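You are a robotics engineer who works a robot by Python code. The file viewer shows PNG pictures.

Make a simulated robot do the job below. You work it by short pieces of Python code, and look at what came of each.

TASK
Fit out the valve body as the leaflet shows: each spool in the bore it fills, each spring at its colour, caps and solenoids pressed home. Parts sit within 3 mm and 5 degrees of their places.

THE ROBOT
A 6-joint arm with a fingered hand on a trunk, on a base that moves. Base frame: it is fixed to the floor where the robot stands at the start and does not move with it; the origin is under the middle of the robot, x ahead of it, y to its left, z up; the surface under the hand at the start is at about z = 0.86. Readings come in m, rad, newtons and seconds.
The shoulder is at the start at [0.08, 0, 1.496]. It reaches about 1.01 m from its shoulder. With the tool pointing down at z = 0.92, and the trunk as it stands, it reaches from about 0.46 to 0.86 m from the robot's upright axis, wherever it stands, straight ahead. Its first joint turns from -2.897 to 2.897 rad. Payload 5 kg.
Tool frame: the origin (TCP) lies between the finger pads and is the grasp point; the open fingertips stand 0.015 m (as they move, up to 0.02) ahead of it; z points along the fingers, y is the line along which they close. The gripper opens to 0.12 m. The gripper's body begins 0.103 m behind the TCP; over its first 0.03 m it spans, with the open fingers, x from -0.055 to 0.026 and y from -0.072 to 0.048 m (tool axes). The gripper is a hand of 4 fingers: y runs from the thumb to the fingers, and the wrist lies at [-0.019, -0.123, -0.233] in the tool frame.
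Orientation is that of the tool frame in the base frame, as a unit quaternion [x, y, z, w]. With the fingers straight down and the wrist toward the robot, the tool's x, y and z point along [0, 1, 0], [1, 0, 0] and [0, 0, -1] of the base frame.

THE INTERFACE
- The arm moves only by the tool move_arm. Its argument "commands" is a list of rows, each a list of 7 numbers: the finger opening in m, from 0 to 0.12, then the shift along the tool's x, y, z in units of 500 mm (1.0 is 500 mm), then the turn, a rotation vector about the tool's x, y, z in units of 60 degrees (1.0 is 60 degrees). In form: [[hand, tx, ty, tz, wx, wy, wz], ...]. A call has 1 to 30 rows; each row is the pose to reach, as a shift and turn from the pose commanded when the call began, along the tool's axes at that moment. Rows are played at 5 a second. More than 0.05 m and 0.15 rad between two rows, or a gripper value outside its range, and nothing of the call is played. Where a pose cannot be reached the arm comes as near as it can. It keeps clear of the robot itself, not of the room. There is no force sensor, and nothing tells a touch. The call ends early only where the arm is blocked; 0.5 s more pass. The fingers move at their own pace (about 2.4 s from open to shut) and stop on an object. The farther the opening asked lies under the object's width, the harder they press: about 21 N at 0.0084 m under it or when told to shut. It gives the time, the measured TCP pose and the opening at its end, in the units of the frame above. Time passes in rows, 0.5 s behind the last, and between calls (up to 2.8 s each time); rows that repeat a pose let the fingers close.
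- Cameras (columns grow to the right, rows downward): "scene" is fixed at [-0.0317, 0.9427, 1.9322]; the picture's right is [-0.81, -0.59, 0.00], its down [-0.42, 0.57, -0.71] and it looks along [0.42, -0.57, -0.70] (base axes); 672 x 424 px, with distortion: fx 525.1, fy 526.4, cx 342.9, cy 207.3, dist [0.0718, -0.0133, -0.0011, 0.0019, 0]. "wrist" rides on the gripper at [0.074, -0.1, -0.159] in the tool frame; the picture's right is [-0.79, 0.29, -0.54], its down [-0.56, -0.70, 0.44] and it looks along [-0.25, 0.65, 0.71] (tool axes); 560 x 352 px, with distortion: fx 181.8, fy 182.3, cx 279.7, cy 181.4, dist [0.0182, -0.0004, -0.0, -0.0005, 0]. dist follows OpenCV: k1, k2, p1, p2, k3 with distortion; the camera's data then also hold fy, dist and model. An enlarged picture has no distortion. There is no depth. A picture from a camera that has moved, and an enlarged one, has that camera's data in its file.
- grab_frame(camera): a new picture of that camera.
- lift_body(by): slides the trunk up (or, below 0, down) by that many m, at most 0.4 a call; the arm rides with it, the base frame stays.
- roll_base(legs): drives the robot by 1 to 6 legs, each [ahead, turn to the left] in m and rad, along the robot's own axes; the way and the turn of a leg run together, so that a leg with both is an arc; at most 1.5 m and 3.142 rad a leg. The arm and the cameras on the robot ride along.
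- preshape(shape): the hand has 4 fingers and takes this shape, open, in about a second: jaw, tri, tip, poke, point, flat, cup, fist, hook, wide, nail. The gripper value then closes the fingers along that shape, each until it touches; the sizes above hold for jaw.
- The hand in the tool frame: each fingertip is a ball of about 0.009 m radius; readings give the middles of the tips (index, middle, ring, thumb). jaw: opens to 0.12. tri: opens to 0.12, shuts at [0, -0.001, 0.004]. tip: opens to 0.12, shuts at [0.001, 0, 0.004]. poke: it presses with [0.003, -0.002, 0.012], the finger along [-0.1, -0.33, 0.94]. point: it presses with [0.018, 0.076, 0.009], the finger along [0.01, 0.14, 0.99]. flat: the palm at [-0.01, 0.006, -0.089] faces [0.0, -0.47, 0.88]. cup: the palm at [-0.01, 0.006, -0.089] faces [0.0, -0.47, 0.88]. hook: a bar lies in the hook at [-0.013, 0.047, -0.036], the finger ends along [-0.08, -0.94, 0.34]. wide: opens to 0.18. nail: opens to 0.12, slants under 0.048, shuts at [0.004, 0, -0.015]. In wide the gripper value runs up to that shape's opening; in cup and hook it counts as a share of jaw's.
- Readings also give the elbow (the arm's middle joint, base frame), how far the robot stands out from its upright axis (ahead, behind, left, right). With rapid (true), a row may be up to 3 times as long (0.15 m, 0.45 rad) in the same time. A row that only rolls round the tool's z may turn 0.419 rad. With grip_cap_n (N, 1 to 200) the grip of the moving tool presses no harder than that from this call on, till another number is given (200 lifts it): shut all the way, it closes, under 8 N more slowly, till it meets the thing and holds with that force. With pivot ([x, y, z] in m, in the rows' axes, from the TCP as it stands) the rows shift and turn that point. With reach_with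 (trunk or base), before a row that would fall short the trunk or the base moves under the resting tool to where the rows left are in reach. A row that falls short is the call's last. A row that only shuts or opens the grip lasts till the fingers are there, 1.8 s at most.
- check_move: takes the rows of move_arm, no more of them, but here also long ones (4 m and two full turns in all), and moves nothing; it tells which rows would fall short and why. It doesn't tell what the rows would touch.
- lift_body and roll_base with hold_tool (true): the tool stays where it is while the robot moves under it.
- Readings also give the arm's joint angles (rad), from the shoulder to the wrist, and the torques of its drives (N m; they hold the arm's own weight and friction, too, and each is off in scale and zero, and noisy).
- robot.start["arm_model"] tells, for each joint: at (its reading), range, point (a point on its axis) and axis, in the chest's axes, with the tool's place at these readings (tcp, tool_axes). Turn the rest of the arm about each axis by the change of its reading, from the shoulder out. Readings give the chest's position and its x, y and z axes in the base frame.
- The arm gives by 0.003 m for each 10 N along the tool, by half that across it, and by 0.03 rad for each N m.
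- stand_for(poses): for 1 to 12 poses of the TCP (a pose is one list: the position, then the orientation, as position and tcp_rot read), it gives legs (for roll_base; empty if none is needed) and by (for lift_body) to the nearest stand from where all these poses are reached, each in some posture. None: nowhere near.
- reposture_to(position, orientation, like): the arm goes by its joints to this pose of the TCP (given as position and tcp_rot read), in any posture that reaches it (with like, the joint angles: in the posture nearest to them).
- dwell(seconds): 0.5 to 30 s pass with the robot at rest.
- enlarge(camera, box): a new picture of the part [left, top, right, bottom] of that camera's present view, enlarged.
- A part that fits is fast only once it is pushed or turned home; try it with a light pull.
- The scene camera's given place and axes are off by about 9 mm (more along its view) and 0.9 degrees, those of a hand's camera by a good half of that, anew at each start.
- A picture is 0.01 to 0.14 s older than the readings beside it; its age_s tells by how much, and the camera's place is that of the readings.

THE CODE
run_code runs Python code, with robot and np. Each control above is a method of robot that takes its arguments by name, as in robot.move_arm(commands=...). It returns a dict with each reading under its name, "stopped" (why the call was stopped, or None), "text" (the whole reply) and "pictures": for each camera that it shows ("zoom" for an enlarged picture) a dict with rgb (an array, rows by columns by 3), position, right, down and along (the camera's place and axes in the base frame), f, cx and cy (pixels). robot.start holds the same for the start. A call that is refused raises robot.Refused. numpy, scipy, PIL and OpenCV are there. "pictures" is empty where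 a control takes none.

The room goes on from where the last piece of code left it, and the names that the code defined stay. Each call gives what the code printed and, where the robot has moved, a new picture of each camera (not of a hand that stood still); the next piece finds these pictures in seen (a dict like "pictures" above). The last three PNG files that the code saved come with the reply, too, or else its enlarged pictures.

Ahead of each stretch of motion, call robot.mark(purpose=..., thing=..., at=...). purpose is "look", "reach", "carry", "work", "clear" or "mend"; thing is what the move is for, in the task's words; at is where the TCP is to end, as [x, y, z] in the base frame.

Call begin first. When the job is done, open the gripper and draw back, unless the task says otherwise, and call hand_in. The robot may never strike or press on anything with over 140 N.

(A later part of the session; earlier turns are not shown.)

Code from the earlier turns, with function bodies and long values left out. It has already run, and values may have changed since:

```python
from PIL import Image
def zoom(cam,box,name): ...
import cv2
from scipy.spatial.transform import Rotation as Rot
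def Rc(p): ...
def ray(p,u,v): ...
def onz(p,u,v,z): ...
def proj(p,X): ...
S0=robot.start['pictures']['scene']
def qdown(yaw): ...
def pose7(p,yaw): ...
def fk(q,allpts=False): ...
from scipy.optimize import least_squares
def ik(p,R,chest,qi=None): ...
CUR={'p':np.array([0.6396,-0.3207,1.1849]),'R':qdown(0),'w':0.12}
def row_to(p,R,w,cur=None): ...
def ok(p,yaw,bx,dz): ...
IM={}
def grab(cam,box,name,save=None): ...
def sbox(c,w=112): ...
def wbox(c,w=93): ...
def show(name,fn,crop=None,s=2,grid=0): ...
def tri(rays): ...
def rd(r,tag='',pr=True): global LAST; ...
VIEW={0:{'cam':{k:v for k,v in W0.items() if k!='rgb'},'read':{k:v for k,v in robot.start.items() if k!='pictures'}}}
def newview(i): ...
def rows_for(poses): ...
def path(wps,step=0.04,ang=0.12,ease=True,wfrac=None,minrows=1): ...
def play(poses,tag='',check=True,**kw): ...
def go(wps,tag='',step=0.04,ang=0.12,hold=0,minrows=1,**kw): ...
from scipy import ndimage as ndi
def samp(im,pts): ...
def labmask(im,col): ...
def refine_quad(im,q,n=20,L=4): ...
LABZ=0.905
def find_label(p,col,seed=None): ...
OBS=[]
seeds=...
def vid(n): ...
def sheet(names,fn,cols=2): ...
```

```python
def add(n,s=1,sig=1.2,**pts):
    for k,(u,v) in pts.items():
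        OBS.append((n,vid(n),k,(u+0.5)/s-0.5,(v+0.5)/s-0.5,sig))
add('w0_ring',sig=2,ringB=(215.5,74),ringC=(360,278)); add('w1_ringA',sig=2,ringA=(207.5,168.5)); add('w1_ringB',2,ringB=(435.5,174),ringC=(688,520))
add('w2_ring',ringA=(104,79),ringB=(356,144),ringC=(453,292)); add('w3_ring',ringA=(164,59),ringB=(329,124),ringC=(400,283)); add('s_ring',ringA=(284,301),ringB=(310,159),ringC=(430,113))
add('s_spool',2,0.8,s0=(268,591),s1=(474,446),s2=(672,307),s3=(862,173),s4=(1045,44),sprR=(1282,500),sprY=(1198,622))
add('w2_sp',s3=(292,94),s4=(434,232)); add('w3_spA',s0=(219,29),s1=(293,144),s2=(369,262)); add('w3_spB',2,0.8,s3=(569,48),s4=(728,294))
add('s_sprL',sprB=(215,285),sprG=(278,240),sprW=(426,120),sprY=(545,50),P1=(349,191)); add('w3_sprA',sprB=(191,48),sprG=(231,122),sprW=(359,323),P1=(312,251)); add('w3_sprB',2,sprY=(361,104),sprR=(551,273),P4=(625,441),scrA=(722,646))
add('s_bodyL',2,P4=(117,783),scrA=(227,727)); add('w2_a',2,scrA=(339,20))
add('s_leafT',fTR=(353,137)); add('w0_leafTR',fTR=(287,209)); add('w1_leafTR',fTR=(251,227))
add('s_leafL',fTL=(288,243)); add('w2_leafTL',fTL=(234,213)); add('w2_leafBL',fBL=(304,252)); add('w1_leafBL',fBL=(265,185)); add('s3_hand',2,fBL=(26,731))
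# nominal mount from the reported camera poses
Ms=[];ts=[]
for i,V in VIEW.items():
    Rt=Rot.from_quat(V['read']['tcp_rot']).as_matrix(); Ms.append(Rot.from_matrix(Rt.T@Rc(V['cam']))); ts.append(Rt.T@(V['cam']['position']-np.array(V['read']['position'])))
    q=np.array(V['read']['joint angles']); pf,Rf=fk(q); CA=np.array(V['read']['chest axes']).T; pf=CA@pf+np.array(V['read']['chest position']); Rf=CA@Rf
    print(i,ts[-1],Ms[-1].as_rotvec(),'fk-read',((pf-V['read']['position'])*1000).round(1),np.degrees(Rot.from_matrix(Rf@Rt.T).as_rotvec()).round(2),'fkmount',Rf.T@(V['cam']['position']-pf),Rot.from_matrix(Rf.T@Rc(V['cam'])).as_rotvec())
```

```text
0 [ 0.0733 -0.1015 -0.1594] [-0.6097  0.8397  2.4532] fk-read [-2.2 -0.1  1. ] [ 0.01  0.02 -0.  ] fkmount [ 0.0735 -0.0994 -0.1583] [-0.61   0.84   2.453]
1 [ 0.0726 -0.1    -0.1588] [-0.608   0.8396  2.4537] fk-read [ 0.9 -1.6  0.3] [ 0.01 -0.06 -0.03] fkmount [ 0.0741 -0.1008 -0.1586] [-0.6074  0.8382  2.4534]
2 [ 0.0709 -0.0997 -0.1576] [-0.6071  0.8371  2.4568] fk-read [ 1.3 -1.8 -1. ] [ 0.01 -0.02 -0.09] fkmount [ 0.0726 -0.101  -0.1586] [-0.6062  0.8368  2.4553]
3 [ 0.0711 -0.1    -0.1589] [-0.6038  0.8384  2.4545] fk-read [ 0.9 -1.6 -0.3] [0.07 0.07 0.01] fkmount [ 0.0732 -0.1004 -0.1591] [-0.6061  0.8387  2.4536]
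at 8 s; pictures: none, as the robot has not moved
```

```python
TM0=np.array([0.074,-0.1,-0.159]); RM0=Rot.from_rotvec([-0.607,0.8385,2.4545]).as_matrix()
def rv(x): return Rot.from_rotvec(x).as_matrix()
def toolprior(V):
    Rt=Rot.from_quat(V['read']['tcp_rot']).as_matrix(); pt=np.array(V['read']['position'])
    R2=Rc(V['cam'])@RM0.T; U,_,Vt=np.linalg.svd(R2); R2=U@Vt
    R=Rt@rv(0.4*Rot.from_matrix(Rt.T@R2).as_rotvec())
    p2=V['cam']['position']-R@TM0
    return 0.6*pt+0.4*p2,R
U,_,Vt=np.linalg.svd(Rc(S0)); RS0=U@Vt; PS0=np.array(S0['position'])
CAL={'ds':np.zeros(6),'dm':np.zeros(6),'dv':{}}
def scenepose(ds=None):
    ds=CAL['ds'] if ds is None else ds
    return PS0+ds[:3],RS0@rv(ds[3:])
def mount(dm=None):
    dm=CAL['dm'] if dm is None else dm
    return TM0+dm[:3],RM0@rv(dm[3:])
def toolpose(i,dv=None):
    dv=CAL['dv'].get(i,np.zeros(6)) if dv is None else dv
    if 'prior' not in VIEW[i]: VIEW[i]['prior']=toolprior(VIEW[i])
    p,R=VIEW[i]['prior']; return p+dv[:3],rv(dv[3:])@R
def campose(v,dv=None,ds=None,dm=None):
    if v=='s': return scenepose(ds)
    p,R=toolpose(v,dv); t,M=mount(dm); return p+R@t,R@M
def C(n):
    p=dict(IM[n]); o,R=campose(vid(n)); p['position']=o; p['right'],p['down'],p['along']=R.T; return p
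PTS={}
HOBS=[] # (image, cam 's'/'w', view, tool xyz, u,v, sig)
def BA(verbose=True,views=None,plane=True):
    names=sorted({o[2] for o in OBS}); names=[n for n in names if len({o[1] for o in OBS if o[2]==n})>1]
    obs=[o for o in OBS if o[2] in names]; vs=sorted({o[1] for o in obs if o[1]!='s'}|{h[2] for h in HOBS})
    for n in names:
        if n not in PTS: PTS[n]=tri([ray(C(o[0]),o[3],o[4]) for o in obs if o[2]==n])[0]
    x0=np.r_[CAL['ds'],CAL['dm'],np.concatenate([CAL['dv'].get(v,np.zeros(6)) for v in vs]),np.concatenate([PTS[n] for n in names])]
    pi=np.array([names.index(o[2]) for o in obs]); vi=np.array([len(vs) if o[1]=='s' else vs.index(o[1]) for o in obs])
    xy=np.array([[(o[3]-IM[o[0]]['cx'])/IM[o[0]]['f'],(o[4]-IM[o[0]]['cy'])/IM[o[0]]['f']] for o in obs]); wt=np.array([IM[o[0]]['f']/o[5] for o in obs])
    li=[k for k,n in enumerate(names) if n[0]=='L']; si=[k for k,n in enumerate(names) if n in('s0','s1','s2','s3','s4')]; ri=[k for k,n in enumerate(names) if n[:4]=='ring']; pri=[k for k,n in enumerate(names) if n[:3]=='spr']
    def f(x,det=False):
        ds,dm=x[:6],x[6:12]; dv=x[12:12+6*len(vs)].reshape(-1,6); X=x[12+6*len(vs):].reshape(-1,3)
        cp=[campose(v,dv[k],ds,dm) for k,v in enumerate(vs)]+[scenepose(ds)]
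        O=np.array([c[0] for c in cp])[vi]; R=np.array([c[1] for c in cp])[vi]
        c=np.einsum('ni,nij->nj',X[pi]-O,R); e=(c[:,:2]/c[:,2:]-xy)*wt[:,None]
        eh=[]
        for (n,cam,v,T_,u,vv,sg) in HOBS:
            p,Rt=toolpose(v,dv[vs.index(v)]); o,Rr=cp[-1] if cam=='s' else cp[vs.index(v)]
            cc=(p+Rt@np.array(T_)-o)@Rr; I=IM[n]; eh+=[(I['f']*cc[0]/cc[2]+I['cx']-u)/sg,(I['f']*cc[1]/cc[2]+I['cy']-vv)/sg]
        if det: return e,np.array(eh)
        ex=[]
        if plane:
            for ii,sg in((li,1e-4),(si,2e-4),(ri,3e-4),(pri,3e-4)): ex+=list((X[ii,2]-X[ii,2].mean())/sg)
        return np.r_[e.ravel(),eh,ds[:3]/0.012,ds[3:]/0.016,dm[:3]/0.005,dm[3:]/0.009,(dv[:,:3]/0.0008).ravel(),(dv[:,3:]/0.0013).ravel(),ex]
    s=least_squares(f,x0,x_scale=1e-3,loss='soft_l1',f_scale=2.0); x=s.x
    CAL['ds'],CAL['dm']=x[:6],x[6:12]
    for k,v in enumerate(vs): CAL['dv'][v]=x[12+6*k:18+6*k]
    for k,n in enumerate(names): PTS[n]=x[12+6*len(vs):].reshape(-1,3)[k]
    e,eh=f(x,True); cov=np.linalg.inv(s.jac.T@s.jac); sd=np.sqrt(np.diag(cov))
    if verbose:
        print('ds',CAL['ds'],'sd',sd[:6]); print('dm',CAL['dm'],'sd',sd[6:12])
        for v in vs: print(v,(CAL['dv'][v]*1000).round(1))
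        print('rms',np.sqrt((e**2).mean()),[(o[0],o[2],ee.round(1)) for o,ee in zip(obs,e) if np.abs(ee).max()>2.5]); print('hand',eh.round(1)); print('pt sd',sd[12+6*len(vs):][:3])
BA()
for k in sorted(PTS): print(k,PTS[k])
```

```text
ds [ 0.0018 -0.0088 -0.0013  0.0074 -0.0177 -0.0163] sd [0.0053 0.0048 0.0058 0.003  0.0031 0.0029]
dm [-0.0006  0.0011 -0.0002 -0.0008  0.0019 -0.0052] sd [0.0035 0.0036 0.0047 0.003  0.0032 0.0023]
0 [-0.5 -0.1  0.1  0.1  0.4  0.2]
1 [ 0.5 -0.2 -0.  -0.5 -0.2 -0.1]
2 [-0.2  0.3 -0.3  0.1 -0.2 -0.5]
3 [0.2 0.1 0.2 0.1 0.1 0.5]
rms 0.3800282963029914 []
hand []
pt sd [0.0037 0.0037 0.0049]
Lb00 [0.3906 0.0212 0.9088]
Lb01 [0.4025 0.0194 0.9088]
Lb10 [0.3952 0.0508 0.9088]
Lb11 [0.407  0.0491 0.9088]
Lg00 [0.4147 0.1822 0.9088]
Lg01 [0.4266 0.1802 0.9087]
Lg10 [0.4191 0.2117 0.9088]
Lg11 [0.4308 0.2102 0.9088]
Lr00 [0.4067 0.1285 0.9088]
Lr01 [0.4184 0.1266 0.9088]
Lr10 [0.4111 0.1581 0.9088]
Lr11 [0.4229 0.1564 0.9088]
Lw00 [0.3987 0.0746 0.9088]
Lw01 [0.4105 0.0732 0.9088]
Lw10 [0.4029 0.1046 0.9088]
Lw11 [0.415  0.1026 0.9088]
Ly00 [ 0.3828 -0.0325  0.9088]
Ly01 [ 0.3945 -0.0342  0.9088]
Ly10 [ 0.3871 -0.0028  0.9088]
Ly11 [ 0.399  -0.0047  0.9088]
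P1 [0.4789 0.449  0.8795]
P4 [0.4566 0.2998 0.8798]
fBL [0.6487 0.0849 0.8737]
fTL [0.7788 0.0645 1.1032]
fTR [ 0.7132 -0.3329  1.103 ]
ringA [0.5247 0.0251 0.8729]
ringB [ 0.5715 -0.0657  0.8728]
ringC [ 0.543  -0.1311  0.873 ]
s0 [0.5806 0.4846 0.9361]
s1 [0.5731 0.4349 0.9361]
s2 [0.5655 0.3852 0.936 ]
s3 [0.5582 0.3355 0.936 ]
s4 [0.5508 0.2858 0.936 ]
scrA [0.4519 0.2679 0.8696]
sprB [0.4856 0.5165 0.8919]
sprG [0.48   0.4876 0.892 ]
sprR [0.4596 0.3228 0.8921]
sprW [0.4703 0.4115 0.8919]
sprY [0.4543 0.357  0.8921]
at 8 s; pictures: none, as the robot has not moved
```

```python
def canvas(n,s=2,crop=None):
    im=IM[n]['rgb']; x0=y0=0
    if crop is not None: x0,y0,x1,y1=[int(a) for a in crop]; x0=max(x0,0); y0=max(y0,0); im=im[y0:y1,x0:x1]
    out=cv2.resize(im,None,fx=s,fy=s,interpolation=cv2.INTER_CUBIC).copy()
    return out,(lambda uv:(np.asarray(uv)-[x0,y0]+0.5)*s-0.5)
def dots(out,T_,uv,col=(255,0,0),r=1):
    for a in np.atleast_2d(T_(uv)):
        if np.all(np.abs(a)<1e4): cv2.circle(out,(int(round(a[0]*16)),int(round(a[1]*16))),int(r*16),col,-1,cv2.LINE_AA,4)
def basis(a):
    a=np.array(a,float)/np.linalg.norm(a); e1=np.cross([0,1,0] if abs(a[1])<0.9 else [1,0,0],a); e1/=np.linalg.norm(e1); return e1,np.cross(a,e1),a
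def circ(c,r,a=(0,0,1),n=48):
    e1,e2,a=basis(a); t=np.linspace(0,2*np.pi,n,endpoint=False); return np.array(c)+r*(np.outer(np.cos(t),e1)+np.outer(np.sin(t),e2))
def ball(p,c,r): return proj(p,circ(c,r,c-p['position']))
def tipsview(n,v,s=2,r=0.009):
    out,T_=canvas(n,s); p=C(n); tp,tR=toolpose(v)
    for k in (0,1,3):
        c=tp+tR@np.array(VIEW[v]['read']['fingertips'][k]); dots(out,T_,ball(p,c,r)); dots(out,T_,proj(p,c),(255,255,0),2)
    return out
sheet([tipsview('w2_thumb',2,1),tipsview('w2_fing',2,1),tipsview('w3_thumb',3,1),tipsview('w3_fing',3,1),tipsview('w0_thumb',0,1),tipsview('w0_tips',0,1)],'z1.png')
sheet([tipsview('s_hand',0,1),tipsview('s1_hand',1,1),tipsview('s2_hand',2,1),tipsview('s3_hand',3,1)],'z2.png')
```

```text
at 8 s; pictures: z1.png, z2.png
```

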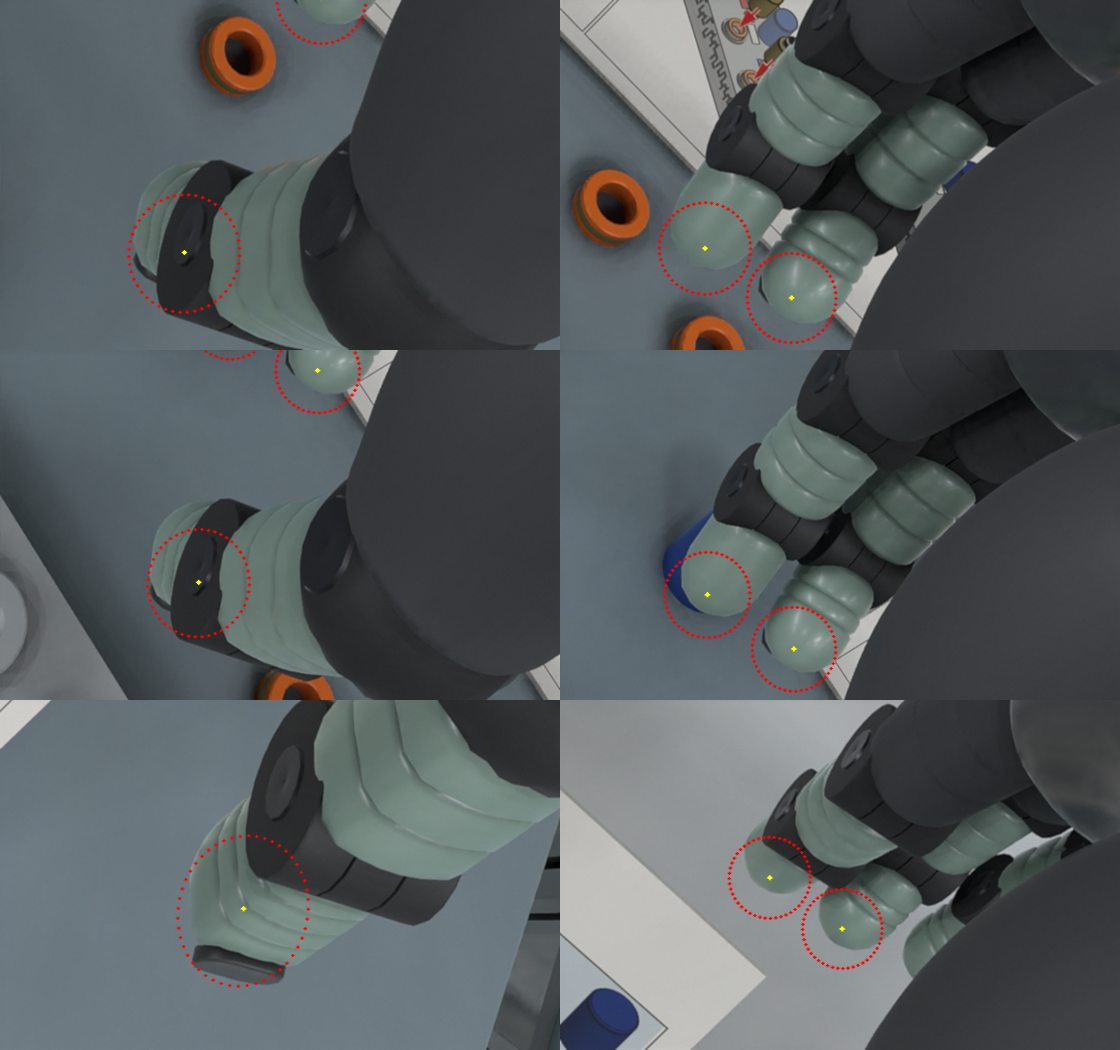

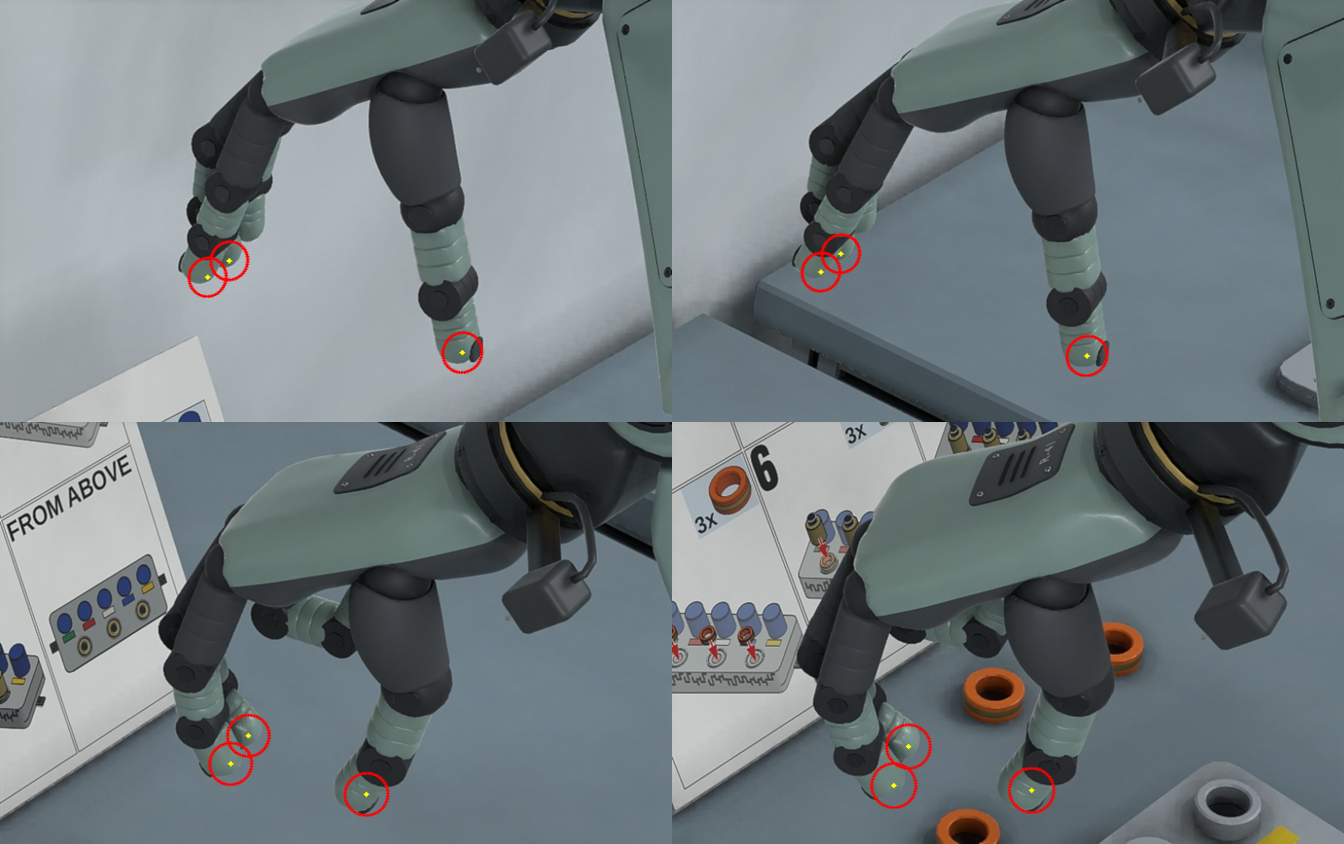

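```python
def green(im):
    f=im.astype(float); return (f[...,1]-0.5*(f[...,0]+f[...,2]))/(f.mean(2)+20)
def fit_tip(n,c,r,a0,a1,L=7):
    im=IM[n]['rgb']; c=np.array(c,float)
    for it in range(4):
        t=np.radians(np.linspace(a0,a1,30)); d=np.c_[np.cos(t),np.sin(t)]; off=np.linspace(-L,L,8*L+1)
        pr=samp(ndi.gaussian_filter(im.astype(float),(0.7,0.7,0)),c+(r+off)[None,:,None]*d[:,None])
        g=np.linalg.norm(np.gradient(pr,axis=1),axis=2)*np.exp(-(off/L)**2*0.7); e=off[g.argmax(1)]
        P=c+(r+e)[:,None]*d
        s=least_squares(lambda x:np.r_[np.linalg.norm(P-x[:2],axis=1)-x[2],(x[2]-r)*0.5],np.r_[c,r],loss='soft_l1',f_scale=0.5); c=s.x[:2]; r=s.x[2]; L=max(L-2,3)
    return c,r,P
cands=[('w2_fing',2,0,(155,226),43,50,200),('w2_fing',2,1,(250,281),42,20,140),('w3_fing',3,0,(162,225),40,30,190),('w3_fing',3,1,(246,283),39,20,140),('w0_tips',0,1,(297,212),38,40,200),
('s_hand',0,3,(454,344),20,50,190),('s1_hand',1,3,(410,345),21,60,190),('s2_hand',2,3,(357,361),22,110,220),('s3_hand',3,3,(349,363),23,110,220),('s_hand',0,0,(201,263),18,10,140),('s1_hand',1,0,(142,259),18,10,140),('s2_hand',2,0,(225,332),20,-20,90),('s3_hand',3,0,(211,354),21,-20,90),('s2_hand',2,1,(241,303),20,-50,70),('s3_hand',3,1,(226,316),21,-50,70)]
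outs=[];TIPF=[]
for n,v,k,c,r,a0,a1 in cands:
    c,r,P=fit_tip(n,c,r,a0,a1,L=7 if n[0]=='w' else 4); p=C(n); tp,tR=toolpose(v); X=tp+tR@np.array(VIEW[v]['read']['fingertips'][k]); dep=(X-p['position'])@p['along']
    print(n,k,c.round(1),round(r*dep/p['f']*1000,2),'mm; pred-obs mm',((proj(p,X)-c)*dep/p['f']*1000).round(1)); TIPF.append((n,v,k,c))
    h=int(r*1.6); out,T_=canvas(n,240/(2*h),[c[0]-h,c[1]-h,c[0]+h,c[1]+h]); dots(out,T_,P); dots(out,T_,c+r*circ([0,0,0],1)[:,:2],(0,0,255),0.7); outs.append(out)
sheet(outs,'z1.png',5)
```

```text
w2_fing 0 [154.3 224.2] 8.73 mm; pred-obs mm [-1.9  4.7]
w2_fing 1 [246.3 278.3] 9.02 mm; pred-obs mm [-3.1  3.9]
w3_fing 0 [161.6 224.4] 8.81 mm; pred-obs mm [-3.1  4.2]
w3_fing 1 [246.9 280.5] 8.91 mm; pred-obs mm [-2.9  3.9]
w0_tips 1 [296.5 211.3] 8.69 mm; pred-obs mm [-3.4  3.9]
s_hand 3 [457.  341.2] 10.25 mm; pred-obs mm [2.3 5.1]
s1_hand 3 [410.6 344.7] 10.19 mm; pred-obs mm [1.8 5. ]
s2_hand 3 [356.2 365. ] 9.57 mm; pred-obs mm [4.2 2.9]
s3_hand 3 [350.7 362.7] 10.19 mm; pred-obs mm [3.5 2.1]
s_hand 0 [199.2 264.7] 8.85 mm; pred-obs mm [3.9 5.8]
s1_hand 0 [141.4 261.2] 7.89 mm; pred-obs mm [3.4 5. ]
s2_hand 0 [221.4 333.1] 8.79 mm; pred-obs mm [3.8 3.6]
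s3_hand 0 [212.5 354.1] 8.3 mm; pred-obs mm [3.6 3.7]
s2_hand 1 [241.  303.1] 9.12 mm; pred-obs mm [3.  4.5]
s3_hand 1 [226.1 315.9] 8.74 mm; pred-obs mm [4.1 3.4]
at 8 s; pictures: z1.png
```

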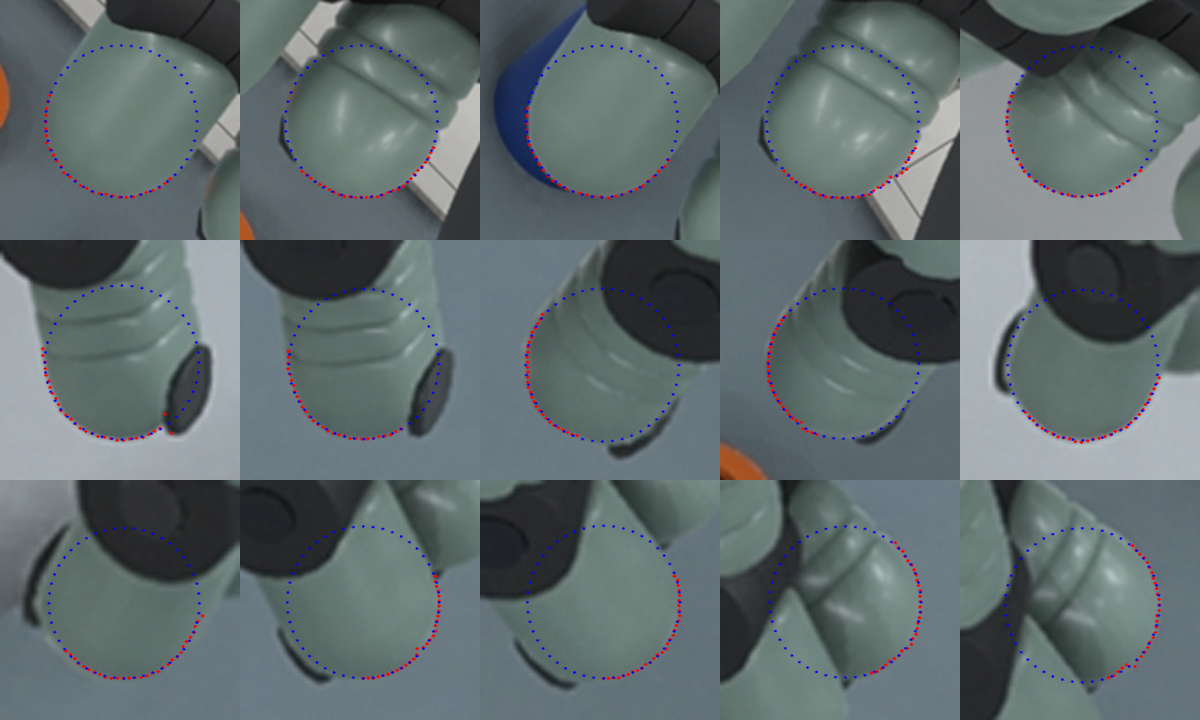

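```python
HOBS.clear()
for n,v,k,c in TIPF: HOBS.append((n,n[0],v,VIEW[v]['read']['fingertips'][k],c[0],c[1],2.0 if n[0]=='w' else 1.3))
BA()
for k in sorted(PTS): print(k,PTS[k])
for v in VIEW:
    p,R=toolpose(v); print(v,p,VIEW[v]['read']['position'],VIEW[v].get('cmd',[None])[0])
```

```text
ds [ 0.0016 -0.0147 -0.0075  0.006  -0.017  -0.0176] sd [0.0037 0.0025 0.0031 0.002  0.0026 0.0018]
dm [-0.0011 -0.002   0.0031 -0.0024 -0.0007 -0.0059] sd [0.0005 0.0007 0.0006 0.0026 0.0023 0.0016]
0 [-0.6  0.   0.1  0.1  0.5  0.3]
1 [ 0.5 -0.1  0.1 -0.4  0.2  0. ]
2 [ 0.2  0.1 -0.3 -0.2 -0.4 -0.8]
3 [-0.1 -0.   0.2  0.5 -0.2  0.2]
rms 0.39136411768894036 []
hand [ 2.5  1.2 -0.4 -0.7 -0.5  0.1  0.  -0.6 -0.7 -0.8 -0.6  0.  -0.7  0.6  1.8 -1.1 -0.3 -1.6  1.   0.5  0.9 -0.1  0.6 -0.4 -0.7  1.2 -0.7  1.1  0.3  0.4]
pt sd [0.0007 0.0007 0.0009]
Lb00 [0.3866 0.0205 0.9068]
Lb01 [0.3984 0.0187 0.9068]
Lb10 [0.3911 0.0499 0.9068]
Lb11 [0.4029 0.0483 0.9068]
Lg00 [0.4105 0.1807 0.9068]
Lg01 [0.4223 0.1787 0.9067]
Lg10 [0.4149 0.21   0.9068]
Lg11 [0.4264 0.2085 0.9068]
Lr00 [0.4026 0.1273 0.9068]
Lr01 [0.4142 0.1254 0.9068]
Lr10 [0.4069 0.1567 0.9068]
Lr11 [0.4186 0.155  0.9068]
Lw00 [0.3946 0.0736 0.9068]
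Lw01 [0.4063 0.0723 0.9068]
Lw10 [0.3988 0.1035 0.9068]
Lw11 [0.4108 0.1015 0.9068]
Ly00 [ 0.3789 -0.0329  0.9068]
Ly01 [ 0.3904 -0.0346  0.9068]
Ly10 [ 0.3831 -0.0034  0.9068]
Ly11 [ 0.3949 -0.0052  0.9068]
P1 [0.4742 0.4461 0.8776]
P4 [0.4521 0.2977 0.8779]
fBL [0.6432 0.084  0.8714]
fTL [0.7732 0.0637 1.0992]
fTR [ 0.7092 -0.3327  1.099 ]
ringA [0.5199 0.0245 0.8706]
ringB [ 0.5666 -0.066   0.8704]
ringC [ 0.5383 -0.1311  0.8706]
s0 [0.5754 0.4815 0.9336]
s1 [0.568  0.4321 0.9336]
s2 [0.5605 0.3826 0.9336]
s3 [0.5533 0.3332 0.9336]
s4 [0.5459 0.2838 0.9336]
scrA [0.4473 0.266  0.8677]
sprB [0.4809 0.5133 0.8899]
sprG [0.4753 0.4845 0.89  ]
sprR [0.4551 0.3206 0.8901]
sprW [0.4657 0.4088 0.8899]
sprY [0.4498 0.3546 0.8902]
0 [ 0.6384 -0.321   1.1852] [0.6396, -0.3207, 1.1849] None
1 [ 0.4964 -0.3211  1.1255] [0.4958, -0.3204, 1.1255] [ 0.4985 -0.3205  1.125 ]
2 [ 0.4077 -0.0612  1.0616] [0.4074, -0.0601, 1.0625] [ 0.41 -0.06  1.06]
3 [0.4572 0.1413 1.0401] [0.4569, 0.1424, 1.04] [0.46 0.14 1.04]
at 8 s; pictures: none, as the robot has not moved
```

```python
_G={}
def gim(n,sig=0.8):
    if (n,sig) not in _G: _G[(n,sig)]=ndi.gaussian_filter(IM[n]['rgb'].astype(float),(sig,sig,0))
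    return _G[(n,sig)]
def inside(n,uv,m=3):
    h,w=IM[n]['rgb'].shape[:2]; uv=np.asarray(uv); return (uv[...,0]>m)&(uv[...,0]<w-1-m)&(uv[...,1]>m)&(uv[...,1]<h-1-m)
def cedges(n,c,r,pol,L=0.0012,a=(0,0,1),arc=None,K=60,thr=1.5,chan=None):
    """pol=+1: brighter outward; 0: any colour change. arc: (centre deg, half width) measured from the direction toward the camera"""
    p=C(n); e1,e2,a=basis(a); v=p['position']-c; t0=np.arctan2(v@e2,v@e1)
    t=t0+(np.linspace(0,2*np.pi,K,endpoint=False) if arc is None else np.radians(arc[0]+np.linspace(-arc[1],arc[1],K)))
    d=np.outer(np.cos(t),e1)+np.outer(np.sin(t),e2); off=np.linspace(-L,L,41)
    uv=proj(p,(c+(r+off)[None,:,None]*d[:,None]).reshape(-1,3)).reshape(K,41,2); okk=inside(n,uv).all(1)
    pr=samp(gim(n),uv); stp=np.linalg.norm(uv[:,1]-uv[:,0],axis=1)[:,None]
    if pol==0: g=np.linalg.norm(np.gradient(pr,axis=1),axis=2)/1.7/stp
    else: g=pol*np.gradient(pr.mean(2) if chan is None else pr@np.array(chan),axis=1)/stp
    g=ndi.gaussian_filter1d(g,1.5,axis=1); j=g.argmax(1); okk&=(j>0)&(j<40)&(g.max(1)>thr)
    return [(n,uv[k,j[k]]) for k in range(K) if okk[k]]
def cres(E,c,r,a=(0,0,1)):
    out=[]; a=np.array(a,float)
    for n in dict.fromkeys(e[0] for e in E):
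        p=C(n); uv=np.array([e[1] for e in E if e[0]==n]); D=np.c_[(uv-[p['cx'],p['cy']])/p['f'],np.ones(len(uv))]@Rc(p).T
        X=p['position']+D*(((c-p['position'])@a)/(D@a))[:,None]; rr=np.linalg.norm(X-c,axis=1); out.append((rr-r)*1000)
    return np.concatenate(out)
def fitcirc(names,c,r,pol,free='xyzr',L=0.002,**kw):
    x=np.r_[c,r].astype(float); ii=['xyzr'.index(k) for k in free]
    for LL in (L,max(L/2,0.0008),0.0007):
        E=sum([cedges(n,x[:3],x[3],pol,LL,**kw) for n in names],[])
        if len(E)<8: return None,None,E
        def f(y):
            z=x.copy(); z[ii]=y; return cres(E,z[:3],z[3])
        s=least_squares(f,x[ii],x_scale=1e-3,loss='soft_l1',f_scale=0.15); x[ii]=s.x
    return x,np.median(np.abs(s.fun)),E
LC={c:np.mean([PTS[f'L{c}{a}{b}'] for a in(0,1) for b in(0,1)],0) for c in 'grwby'}
UB=LC['g']-LC['y']; UB[2]=0; print('pitch',np.linalg.norm(UB)/4); UB/=np.linalg.norm(UB); VB=np.array([UB[1],-UB[0],0]); print(UB,np.degrees(np.arctan2(VB[1],VB[0])))
bodyims=['s_bodyL','s_bodyR','w2_a','w2_b','w2_c','w3_a','w3_b','w3_c']
X=tri([ray(C('w3_a'),324,58),ray(C('s_bodyL'),228,181),ray(C('w2_a'),362,74)]);print(X,(X[0]-LC['g'])@VB,(X[0]-LC['g'])@UB)
off=(X[0]-LC['g'])@VB; BORE={}
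for c,r in zip('grwby',(0.0092,0.0072,0.0112,0.0082,0.0102)):
    c0=LC[c]+off*VB; c0[2]=X[0][2]-0.0005
    x,e,E=fitcirc(bodyims,c0,r,+1); BORE[c]=x; print(c,x,round(e,3),len(E),'rel',((x[:3]-LC[c])@VB).round(5),((x[:3]-LC[c])@UB).round(5))
    x2,e,E=fitcirc(bodyims,x[:3],0.0148,-1,L=0.001); print('    outer',x2,round(e,3),len(E))
```

```text
pitch 0.053959172141247014
[0.1468 0.9892 0.    ] -8.443528151140619
(array([0.4437, 0.1908, 0.9177]), [np.float64(0.00028998722330504434), np.float64(0.0002179364161008304), np.float64(8.172250888913228e-05)]) 0.025455718322717685 0.00010758248644798405
g [0.4442 0.1907 0.9178 0.0091] 0.065 237 rel 0.02596 1e-05
    outer [0.4441 0.1907 0.9177 0.0149] 0.106 240
r [0.4363 0.1373 0.9177 0.0071] 0.059 286 rel 0.02597 1e-05
    outer [0.4362 0.1373 0.9177 0.0149] 0.07 280
w [0.4283 0.0839 0.9177 0.0111] 0.064 278 rel 0.02599 -1e-05
    outer [0.4283 0.0839 0.9176 0.0149] 0.093 282
b [0.4204 0.0305 0.9177 0.0081] 0.044 282 rel 0.02595 -3e-05
    outer [0.4203 0.0305 0.9176 0.0149] 0.071 291
y [ 0.4125 -0.0228  0.9177  0.01  ] 0.052 141 rel 0.02599 0.0
    outer [ 0.4125 -0.0229  0.9176  0.0149] 0.073 143
at 8 s; pictures: none, as the robot has not moved
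```

```python
PORT={}
for k,u in zip('abc',(0.081,0,-0.081)):
    c0=LC['w']+u*UB-0.036*VB; c0[2]=0.9068
    X=tri([ray(C('w3_a'),190,249),ray(C('s_bodyL'),373.5,238),ray(C('w2_a'),208,258)])[0]
    c0=X+(u-0.081)*UB
    x,e,E=fitcirc(bodyims,c0,0.009,+1); PORT[k]=x; print(k,x,round(e,3),len(E),'rel',((x[:3]-LC['w'])@VB).round(5),((x[:3]-LC['w'])@UB).round(5))
    x2,e,E=fitcirc(bodyims,x[:3]+[0,0,0.003],0.0158,+1,L=0.001); print('    rim in',x2,round(e,3),len(E))
    x2,e,E=fitcirc(bodyims,x[:3]+[0,0,0.003],0.019,-1,L=0.001); print('    rim out',x2,round(e,3),len(E))
RING={}
for k in 'ABC':
    x,e,E=fitcirc(['s_ring','w1_ringA','w1_ringB','w0_ring','w2_ring','w3_ring'],PTS['ring'+k],0.0148,-1,chan=[1,0,-1],L=0.001,arc=(180,110)); RING[k]=x; print('ring',k,x,round(e,3),len(E))
    x,e,E=fitcirc(['s_ring','w1_ringA','w1_ringB','w0_ring','w2_ring','w3_ring'],PTS['ring'+k],0.009,+1,L=0.001); print('   in',x,round(e,3),len(E))
def prof(n,c,prof_,a=(0,0,1),s=3,pad=0.03,col=(255,0,0),zc=0):
    p=C(n); a=np.array(a,float); uvc=proj(p,c+a*zc); h=pad*p['f']/((c-p['position'])@p['along'])
    out,T_=canvas(n,s,[uvc[0]-h,uvc[1]-h,uvc[0]+h,uvc[1]+h])
    for z,r in prof_: dots(out,T_,proj(p,circ(c+a*z,r,a,40)),col,0.7)
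    return out
D=dict(s0=16,s1=22,s2=14,s3=20,s4=18)
outs=[prof('s_spool',PTS[k],[(0,0.004),(-0.001,0.005),(-0.027,D[k]/2000-0.0002),(-0.045,D[k]/2000-0.0002)],s=3,pad=0.028,zc=-0.025) for k in D]
sheet(outs,'z1.png',3)
```

```text
a [0.3827 0.1714 0.9066 0.0091] 0.061 295 rel -0.03201 0.07988
    rim in [0.3824 0.1714 0.909  0.0154] 0.14 263
    rim out [0.3826 0.1714 0.9095 0.0189] 0.069 266
b [0.3709 0.0924 0.9066 0.0091] 0.066 258 rel -0.03204 -5e-05
    rim in [0.3708 0.0924 0.9089 0.0154] 0.131 263
    rim out [0.3709 0.0924 0.9095 0.0189] 0.07 265
c [0.3592 0.0133 0.9066 0.0091] 0.072 180 rel -0.03205 -0.07998
    rim in [0.3589 0.0133 0.9091 0.0155] 0.151 172
    rim out [0.3591 0.0133 0.9095 0.0188] 0.076 179
ring A [0.5203 0.0246 0.8705 0.015 ] 0.101 225
   in [0.5203 0.0246 0.8704 0.0091] 0.102 238
ring B [ 0.567  -0.066   0.8706  0.015 ] 0.129 297
   in [ 0.567  -0.066   0.8704  0.0092] 0.137 296
ring C [ 0.5387 -0.1312  0.8705  0.015 ] 0.146 298
   in [ 0.5387 -0.1312  0.8705  0.0092] 0.139 294
at 8 s; pictures: z1.png
```

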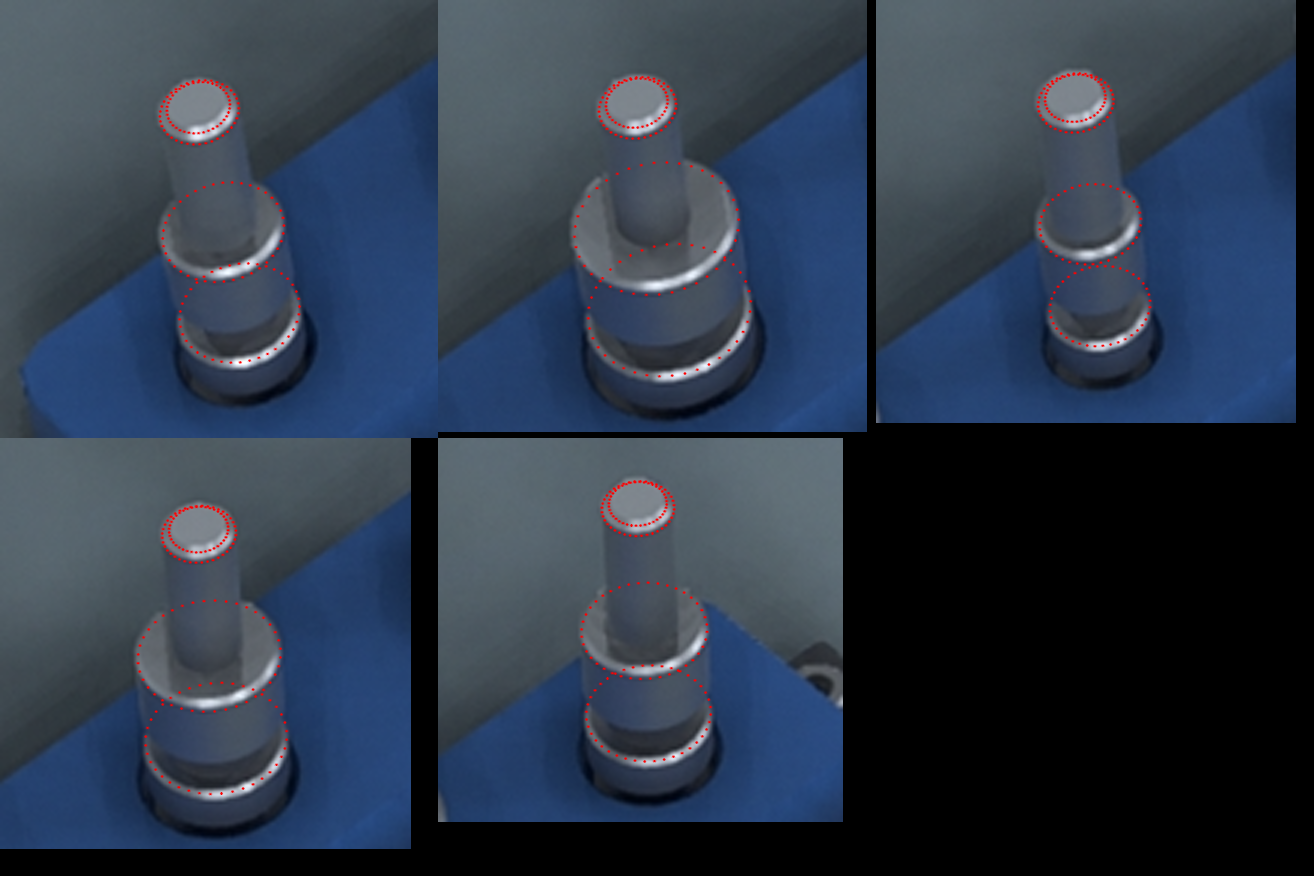

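```python
# re-anchor my record of the commanded pose on what was measured
CUR['p']=CUR['p']+np.array([-0.0025,0.0,0.0006])
YAW=30; RY=qdown(YAW)
def tcp_for(top,depth,R,yc=0.0028):
    # TCP such that the part's axis lies at tool (0,yc) and its top lies 'depth' above the TCP
    return np.array(top)-R@np.array([0,yc,-depth])
g=tcp_for(PTS['s4'],0.004,RY); print(g)
robot.mark(purpose='reach',thing='18 mm spool',at=g.tolist())
r=go([(g+[-0.008,-0.012,0.05],RY,0.03,0.04),(g+[0,0,0.03],RY,0.03,0.025),(g,RY,0.03,0.015)],'at s4')
w=newview(4); print(r['fingertips'],toolpose(4)[0]-CUR['p'])
def shot(v,X,tag,ww=110,sw=90):
    a=f'w{v}_{tag}'; b=f's{v}_{tag}'
    pw=dict(VIEW[v]['cam']); o,R=campose(v); pw['position']=o; pw['right'],pw['down'],pw['along']=R.T
    ps=dict(S0); o,R=scenepose(); ps['position']=o; ps['right'],ps['down'],ps['along']=R.T
    if ww: grab('wrist',wbox(proj(pw,X),ww),a)
    if sw: grab('scene',sbox(proj(ps,X),sw),b)
    return a,b
a,b=shot(4,PTS['s4']-[0,0,0.015],'g')
sheet([tipsview(a,4,1),tipsview(b,4,1)],'z1.png')
```

```text
[0.5435 0.2824 0.9296]
at s4 t 10.1 rows 9 cmd [0.5435 0.2824 0.9296] read-cmd mm [-0.3 -1.2 -1.8] rot deg [-0.14  0.21 -0.  ] w 0.0303 stop None
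[[0.0114, 0.0237, 0.0055], [-0.0112, 0.0249, 0.0048], [-0.0327, -0.0076, -0.0646], [-0.0005, -0.0244, 0.0041]] [-0.001  -0.0015 -0.0019]
at 10 s; pictures: scene, wrist, z1.png
```

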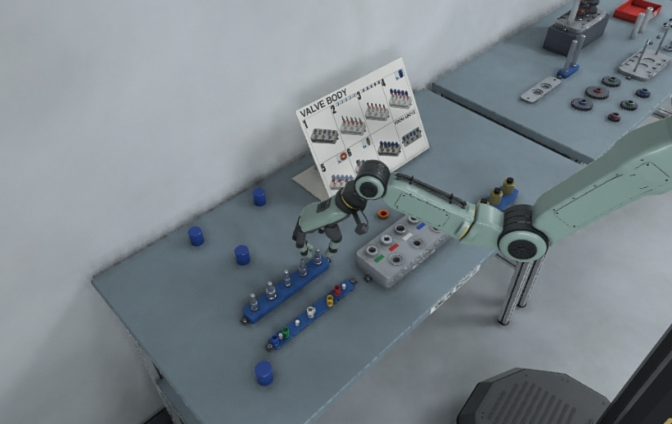

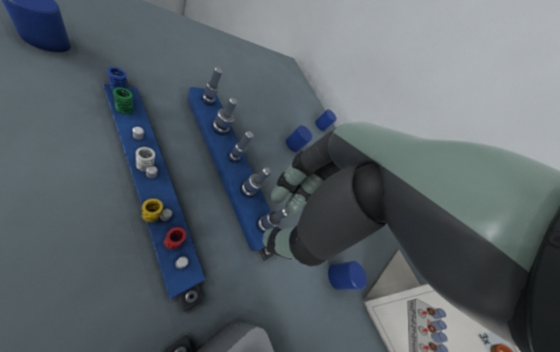

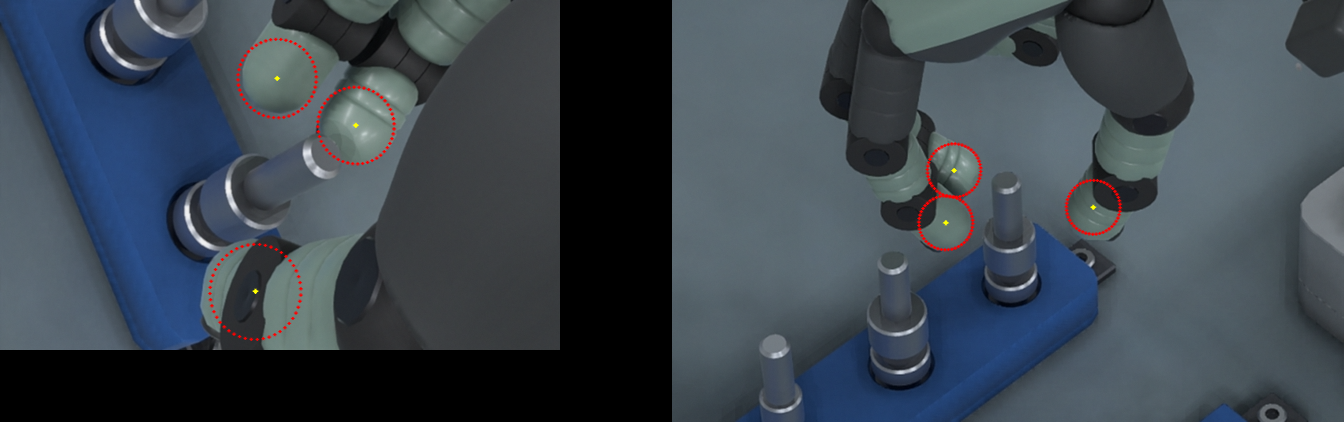

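```python
grab('wrist',wbox((175,235),150),'w4_sprB'); grab('wrist',wbox((135,115),170),'w4_sprA'); grab('wrist',wbox((235,125),170),'w4_sp'); grab('wrist',wbox((310,130),93),'w4_caps'); grab('wrist',wbox((345,275),93),'w4_capC')
sheet(['w4_sprB','w4_sprA','w4_sp','w4_capC'],'z1.png')
outs=[]
for n in ('w4_sprB','w4_sprA','w4_sp'):
    out,T_=canvas(n,2)
    for k in PTS:
        if k[:3]=='spr': dots(out,T_,proj(C(n),circ(PTS[k],0.0075)),(255,0,255),0.8)
        elif k[0] in 'sP' : dots(out,T_,proj(C(n),circ(PTS[k],0.004)),(255,0,0),0.8)
    outs.append(out)
sheet(outs[:2],'z2.png',1); sheet(outs[2:],'z3.png',1)
```

```text
at 10 s; pictures: z1.png, z2.png, z3.png
```

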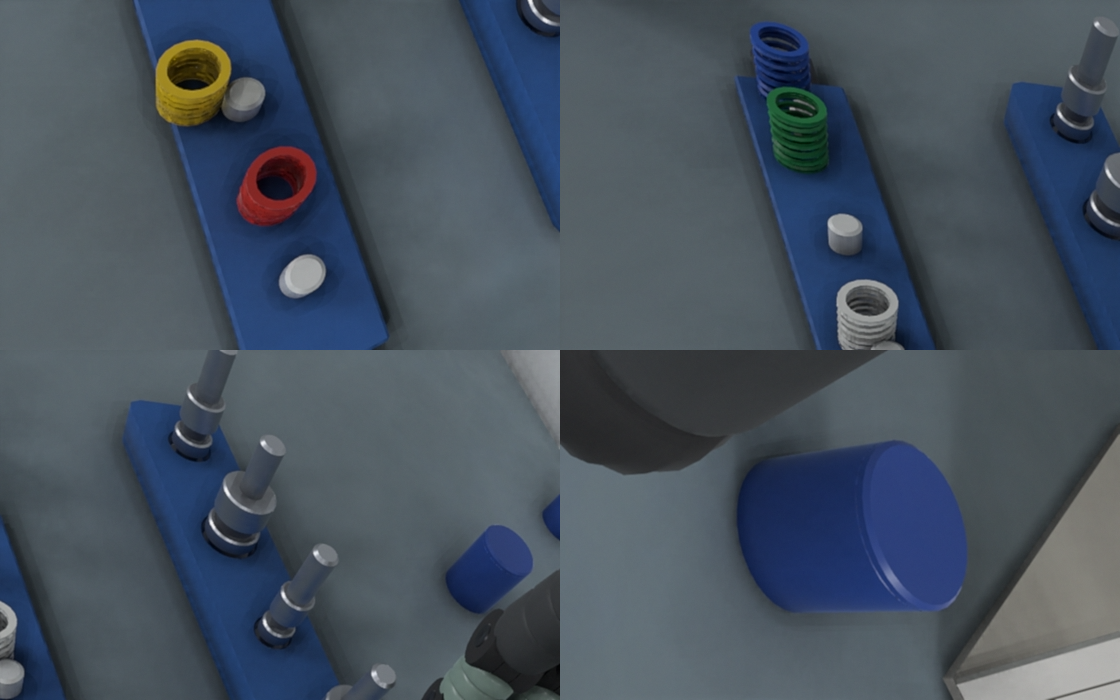

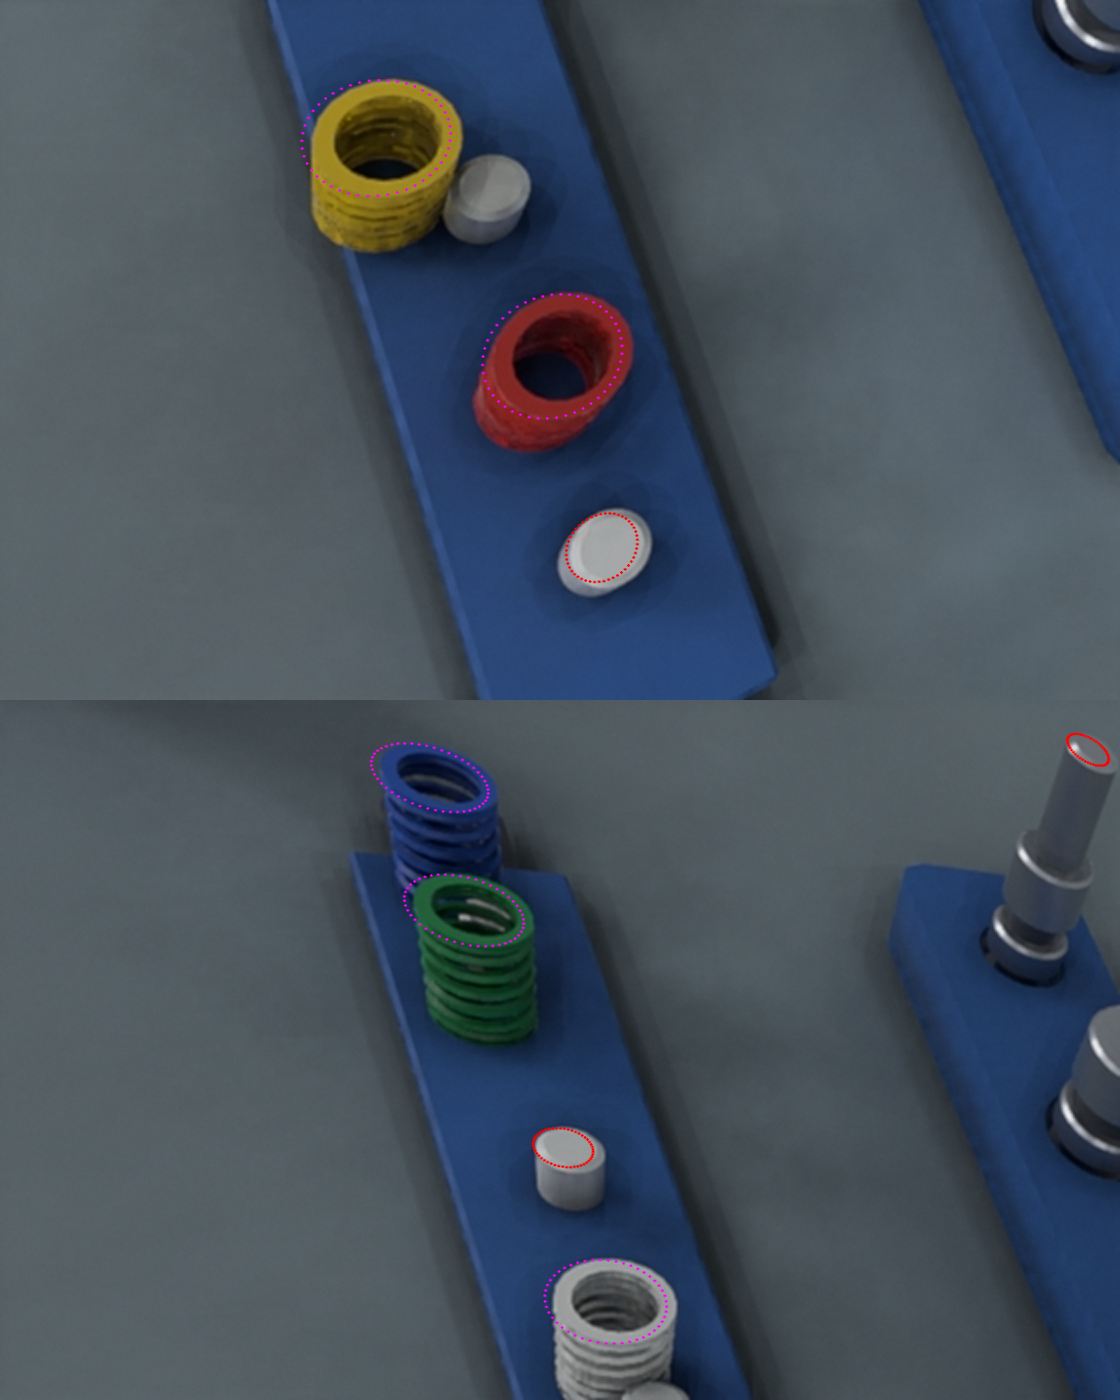

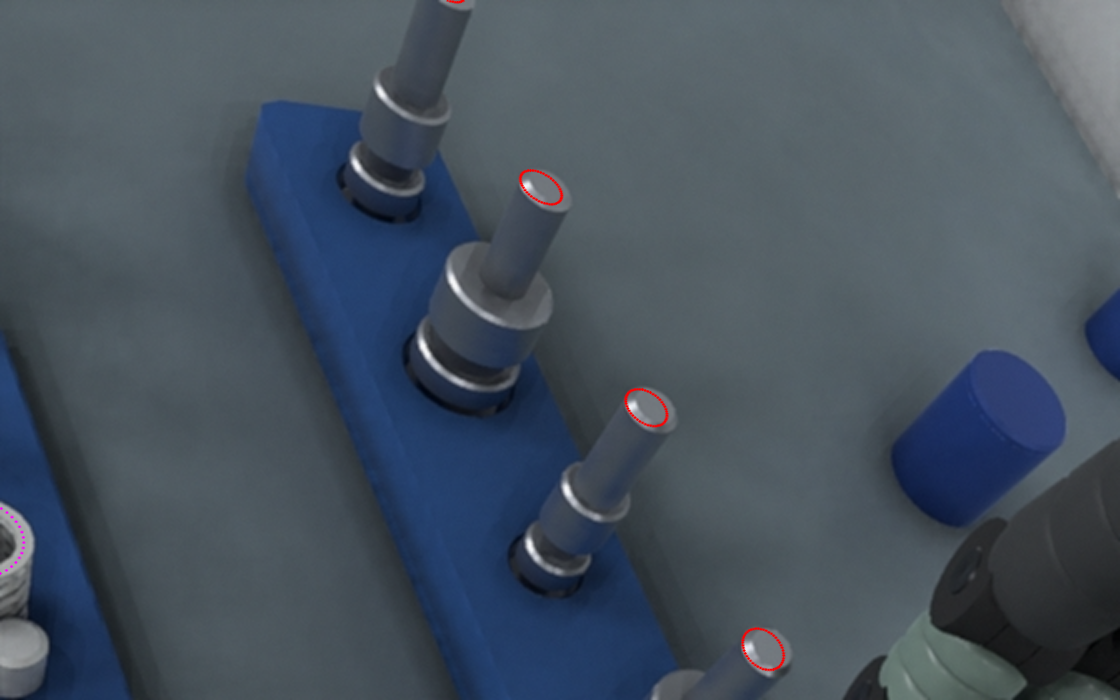

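```python
add('w4_sprB',2,0.7,sprY=(386,138),sprR=(562,355),P4=(609,546)); add('w4_sprA',2,0.7,sprB=(439,78),sprG=(474,210),P1=(569,447),sprW=(615,602),s0=(1092,51)); add('w4_sp',2,0.7,s1=(545,189),s2=(652,409),s3=(768,650))
for n,k,c,r_,a0,a1 in [('w4_g',0,(277,77),38,30,190),('s4_g',0,(273,222),27,-20,90),('s4_g',1,(282,170),26,-50,70),('s4_g',3,(420,206),29,110,220)]:
    c,r_,P=fit_tip(n,c,r_,a0,a1,L=5); HOBS.append((n,n[0],4,VIEW[4]['read']['fingertips'][k],c[0],c[1],2.0 if n[0]=='w' else 1.6))
BA()
tp,tR=toolpose(4); print('tool',tp,tp-CUR['p'],np.degrees(Rot.from_matrix(tR@CUR['R'].T).as_rotvec()),'stem top in tool',tR.T@(PTS['s4']-tp))
```

```text
ds [ 0.0034 -0.015  -0.0079  0.0057 -0.016  -0.0176] sd [0.0035 0.002  0.0027 0.0019 0.0024 0.0014]
dm [-0.0009 -0.0021  0.0032 -0.0026 -0.0003 -0.0057] sd [0.0004 0.0006 0.0006 0.0024 0.002  0.0014]
0 [-0.8  0.1 -0.   0.1  0.5  0.3]
1 [ 0.5 -0.   0.  -0.3  0.1 -0. ]
2 [ 0.3  0.1 -0.2 -0.1 -0.3 -1.1]
3 [ 0.2 -0.3  0.3  0.7 -0.3 -0. ]
4 [-0.3  0.2  0.  -0.3 -0.2  0.5]
rms 0.3907198555177597 []
hand [ 2.8  1.  -0.1 -0.9 -0.2 -0.1  0.3 -0.8 -0.5 -0.9 -0.5  0.  -0.7  0.7  1.7 -1.2 -0.4 -1.6  0.9  0.3  0.7 -0.2  0.5 -0.4 -0.8  1.1 -0.9  1.   0.1  0.2 -1.4
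  1.6  0.5  0.8  4.2  0.6 -2.9 -1.1]
pt sd [0.0006 0.0006 0.0007]
tool [0.5421 0.2811 0.9278] [-0.0014 -0.0013 -0.0018] [-0.1962  0.1816  0.0514] stem top in tool [ 0.0001  0.0045 -0.006 ]
at 10 s; pictures: none, as the robot has not moved
```

```python
g=CUR['p']+RY@np.array([0,0.0015,-0.0025])
r=play([(g,RY,0.02),(g,RY,0.0),(g,RY,0.0),(g,RY,0.0)],'close',grip_cap_n=10)
w=newview(5); print(r['fingertips'],toolpose(5)[0]-CUR['p'])
a,b=shot(5,PTS['s4']-[0,0,0.015],'g')
sheet([tipsview(a,5,2),tipsview(b,5,2)],'z1.png',1)
```

```text
close t 12.6 rows 4 cmd [0.5448 0.2832 0.9321] read-cmd mm [-0.  -0.3 -1.1] rot deg [-0.04  0.16 -0.  ] w 0.0015 stop None
[[0.0114, 0.0089, 0.0055], [-0.0103, 0.0061, 0.0039], [-0.0323, -0.0075, -0.075], [0.0014, -0.0088, 0.0031]] [-0.0006 -0.0008 -0.0014]
at 13 s; pictures: scene, wrist, z1.png
```

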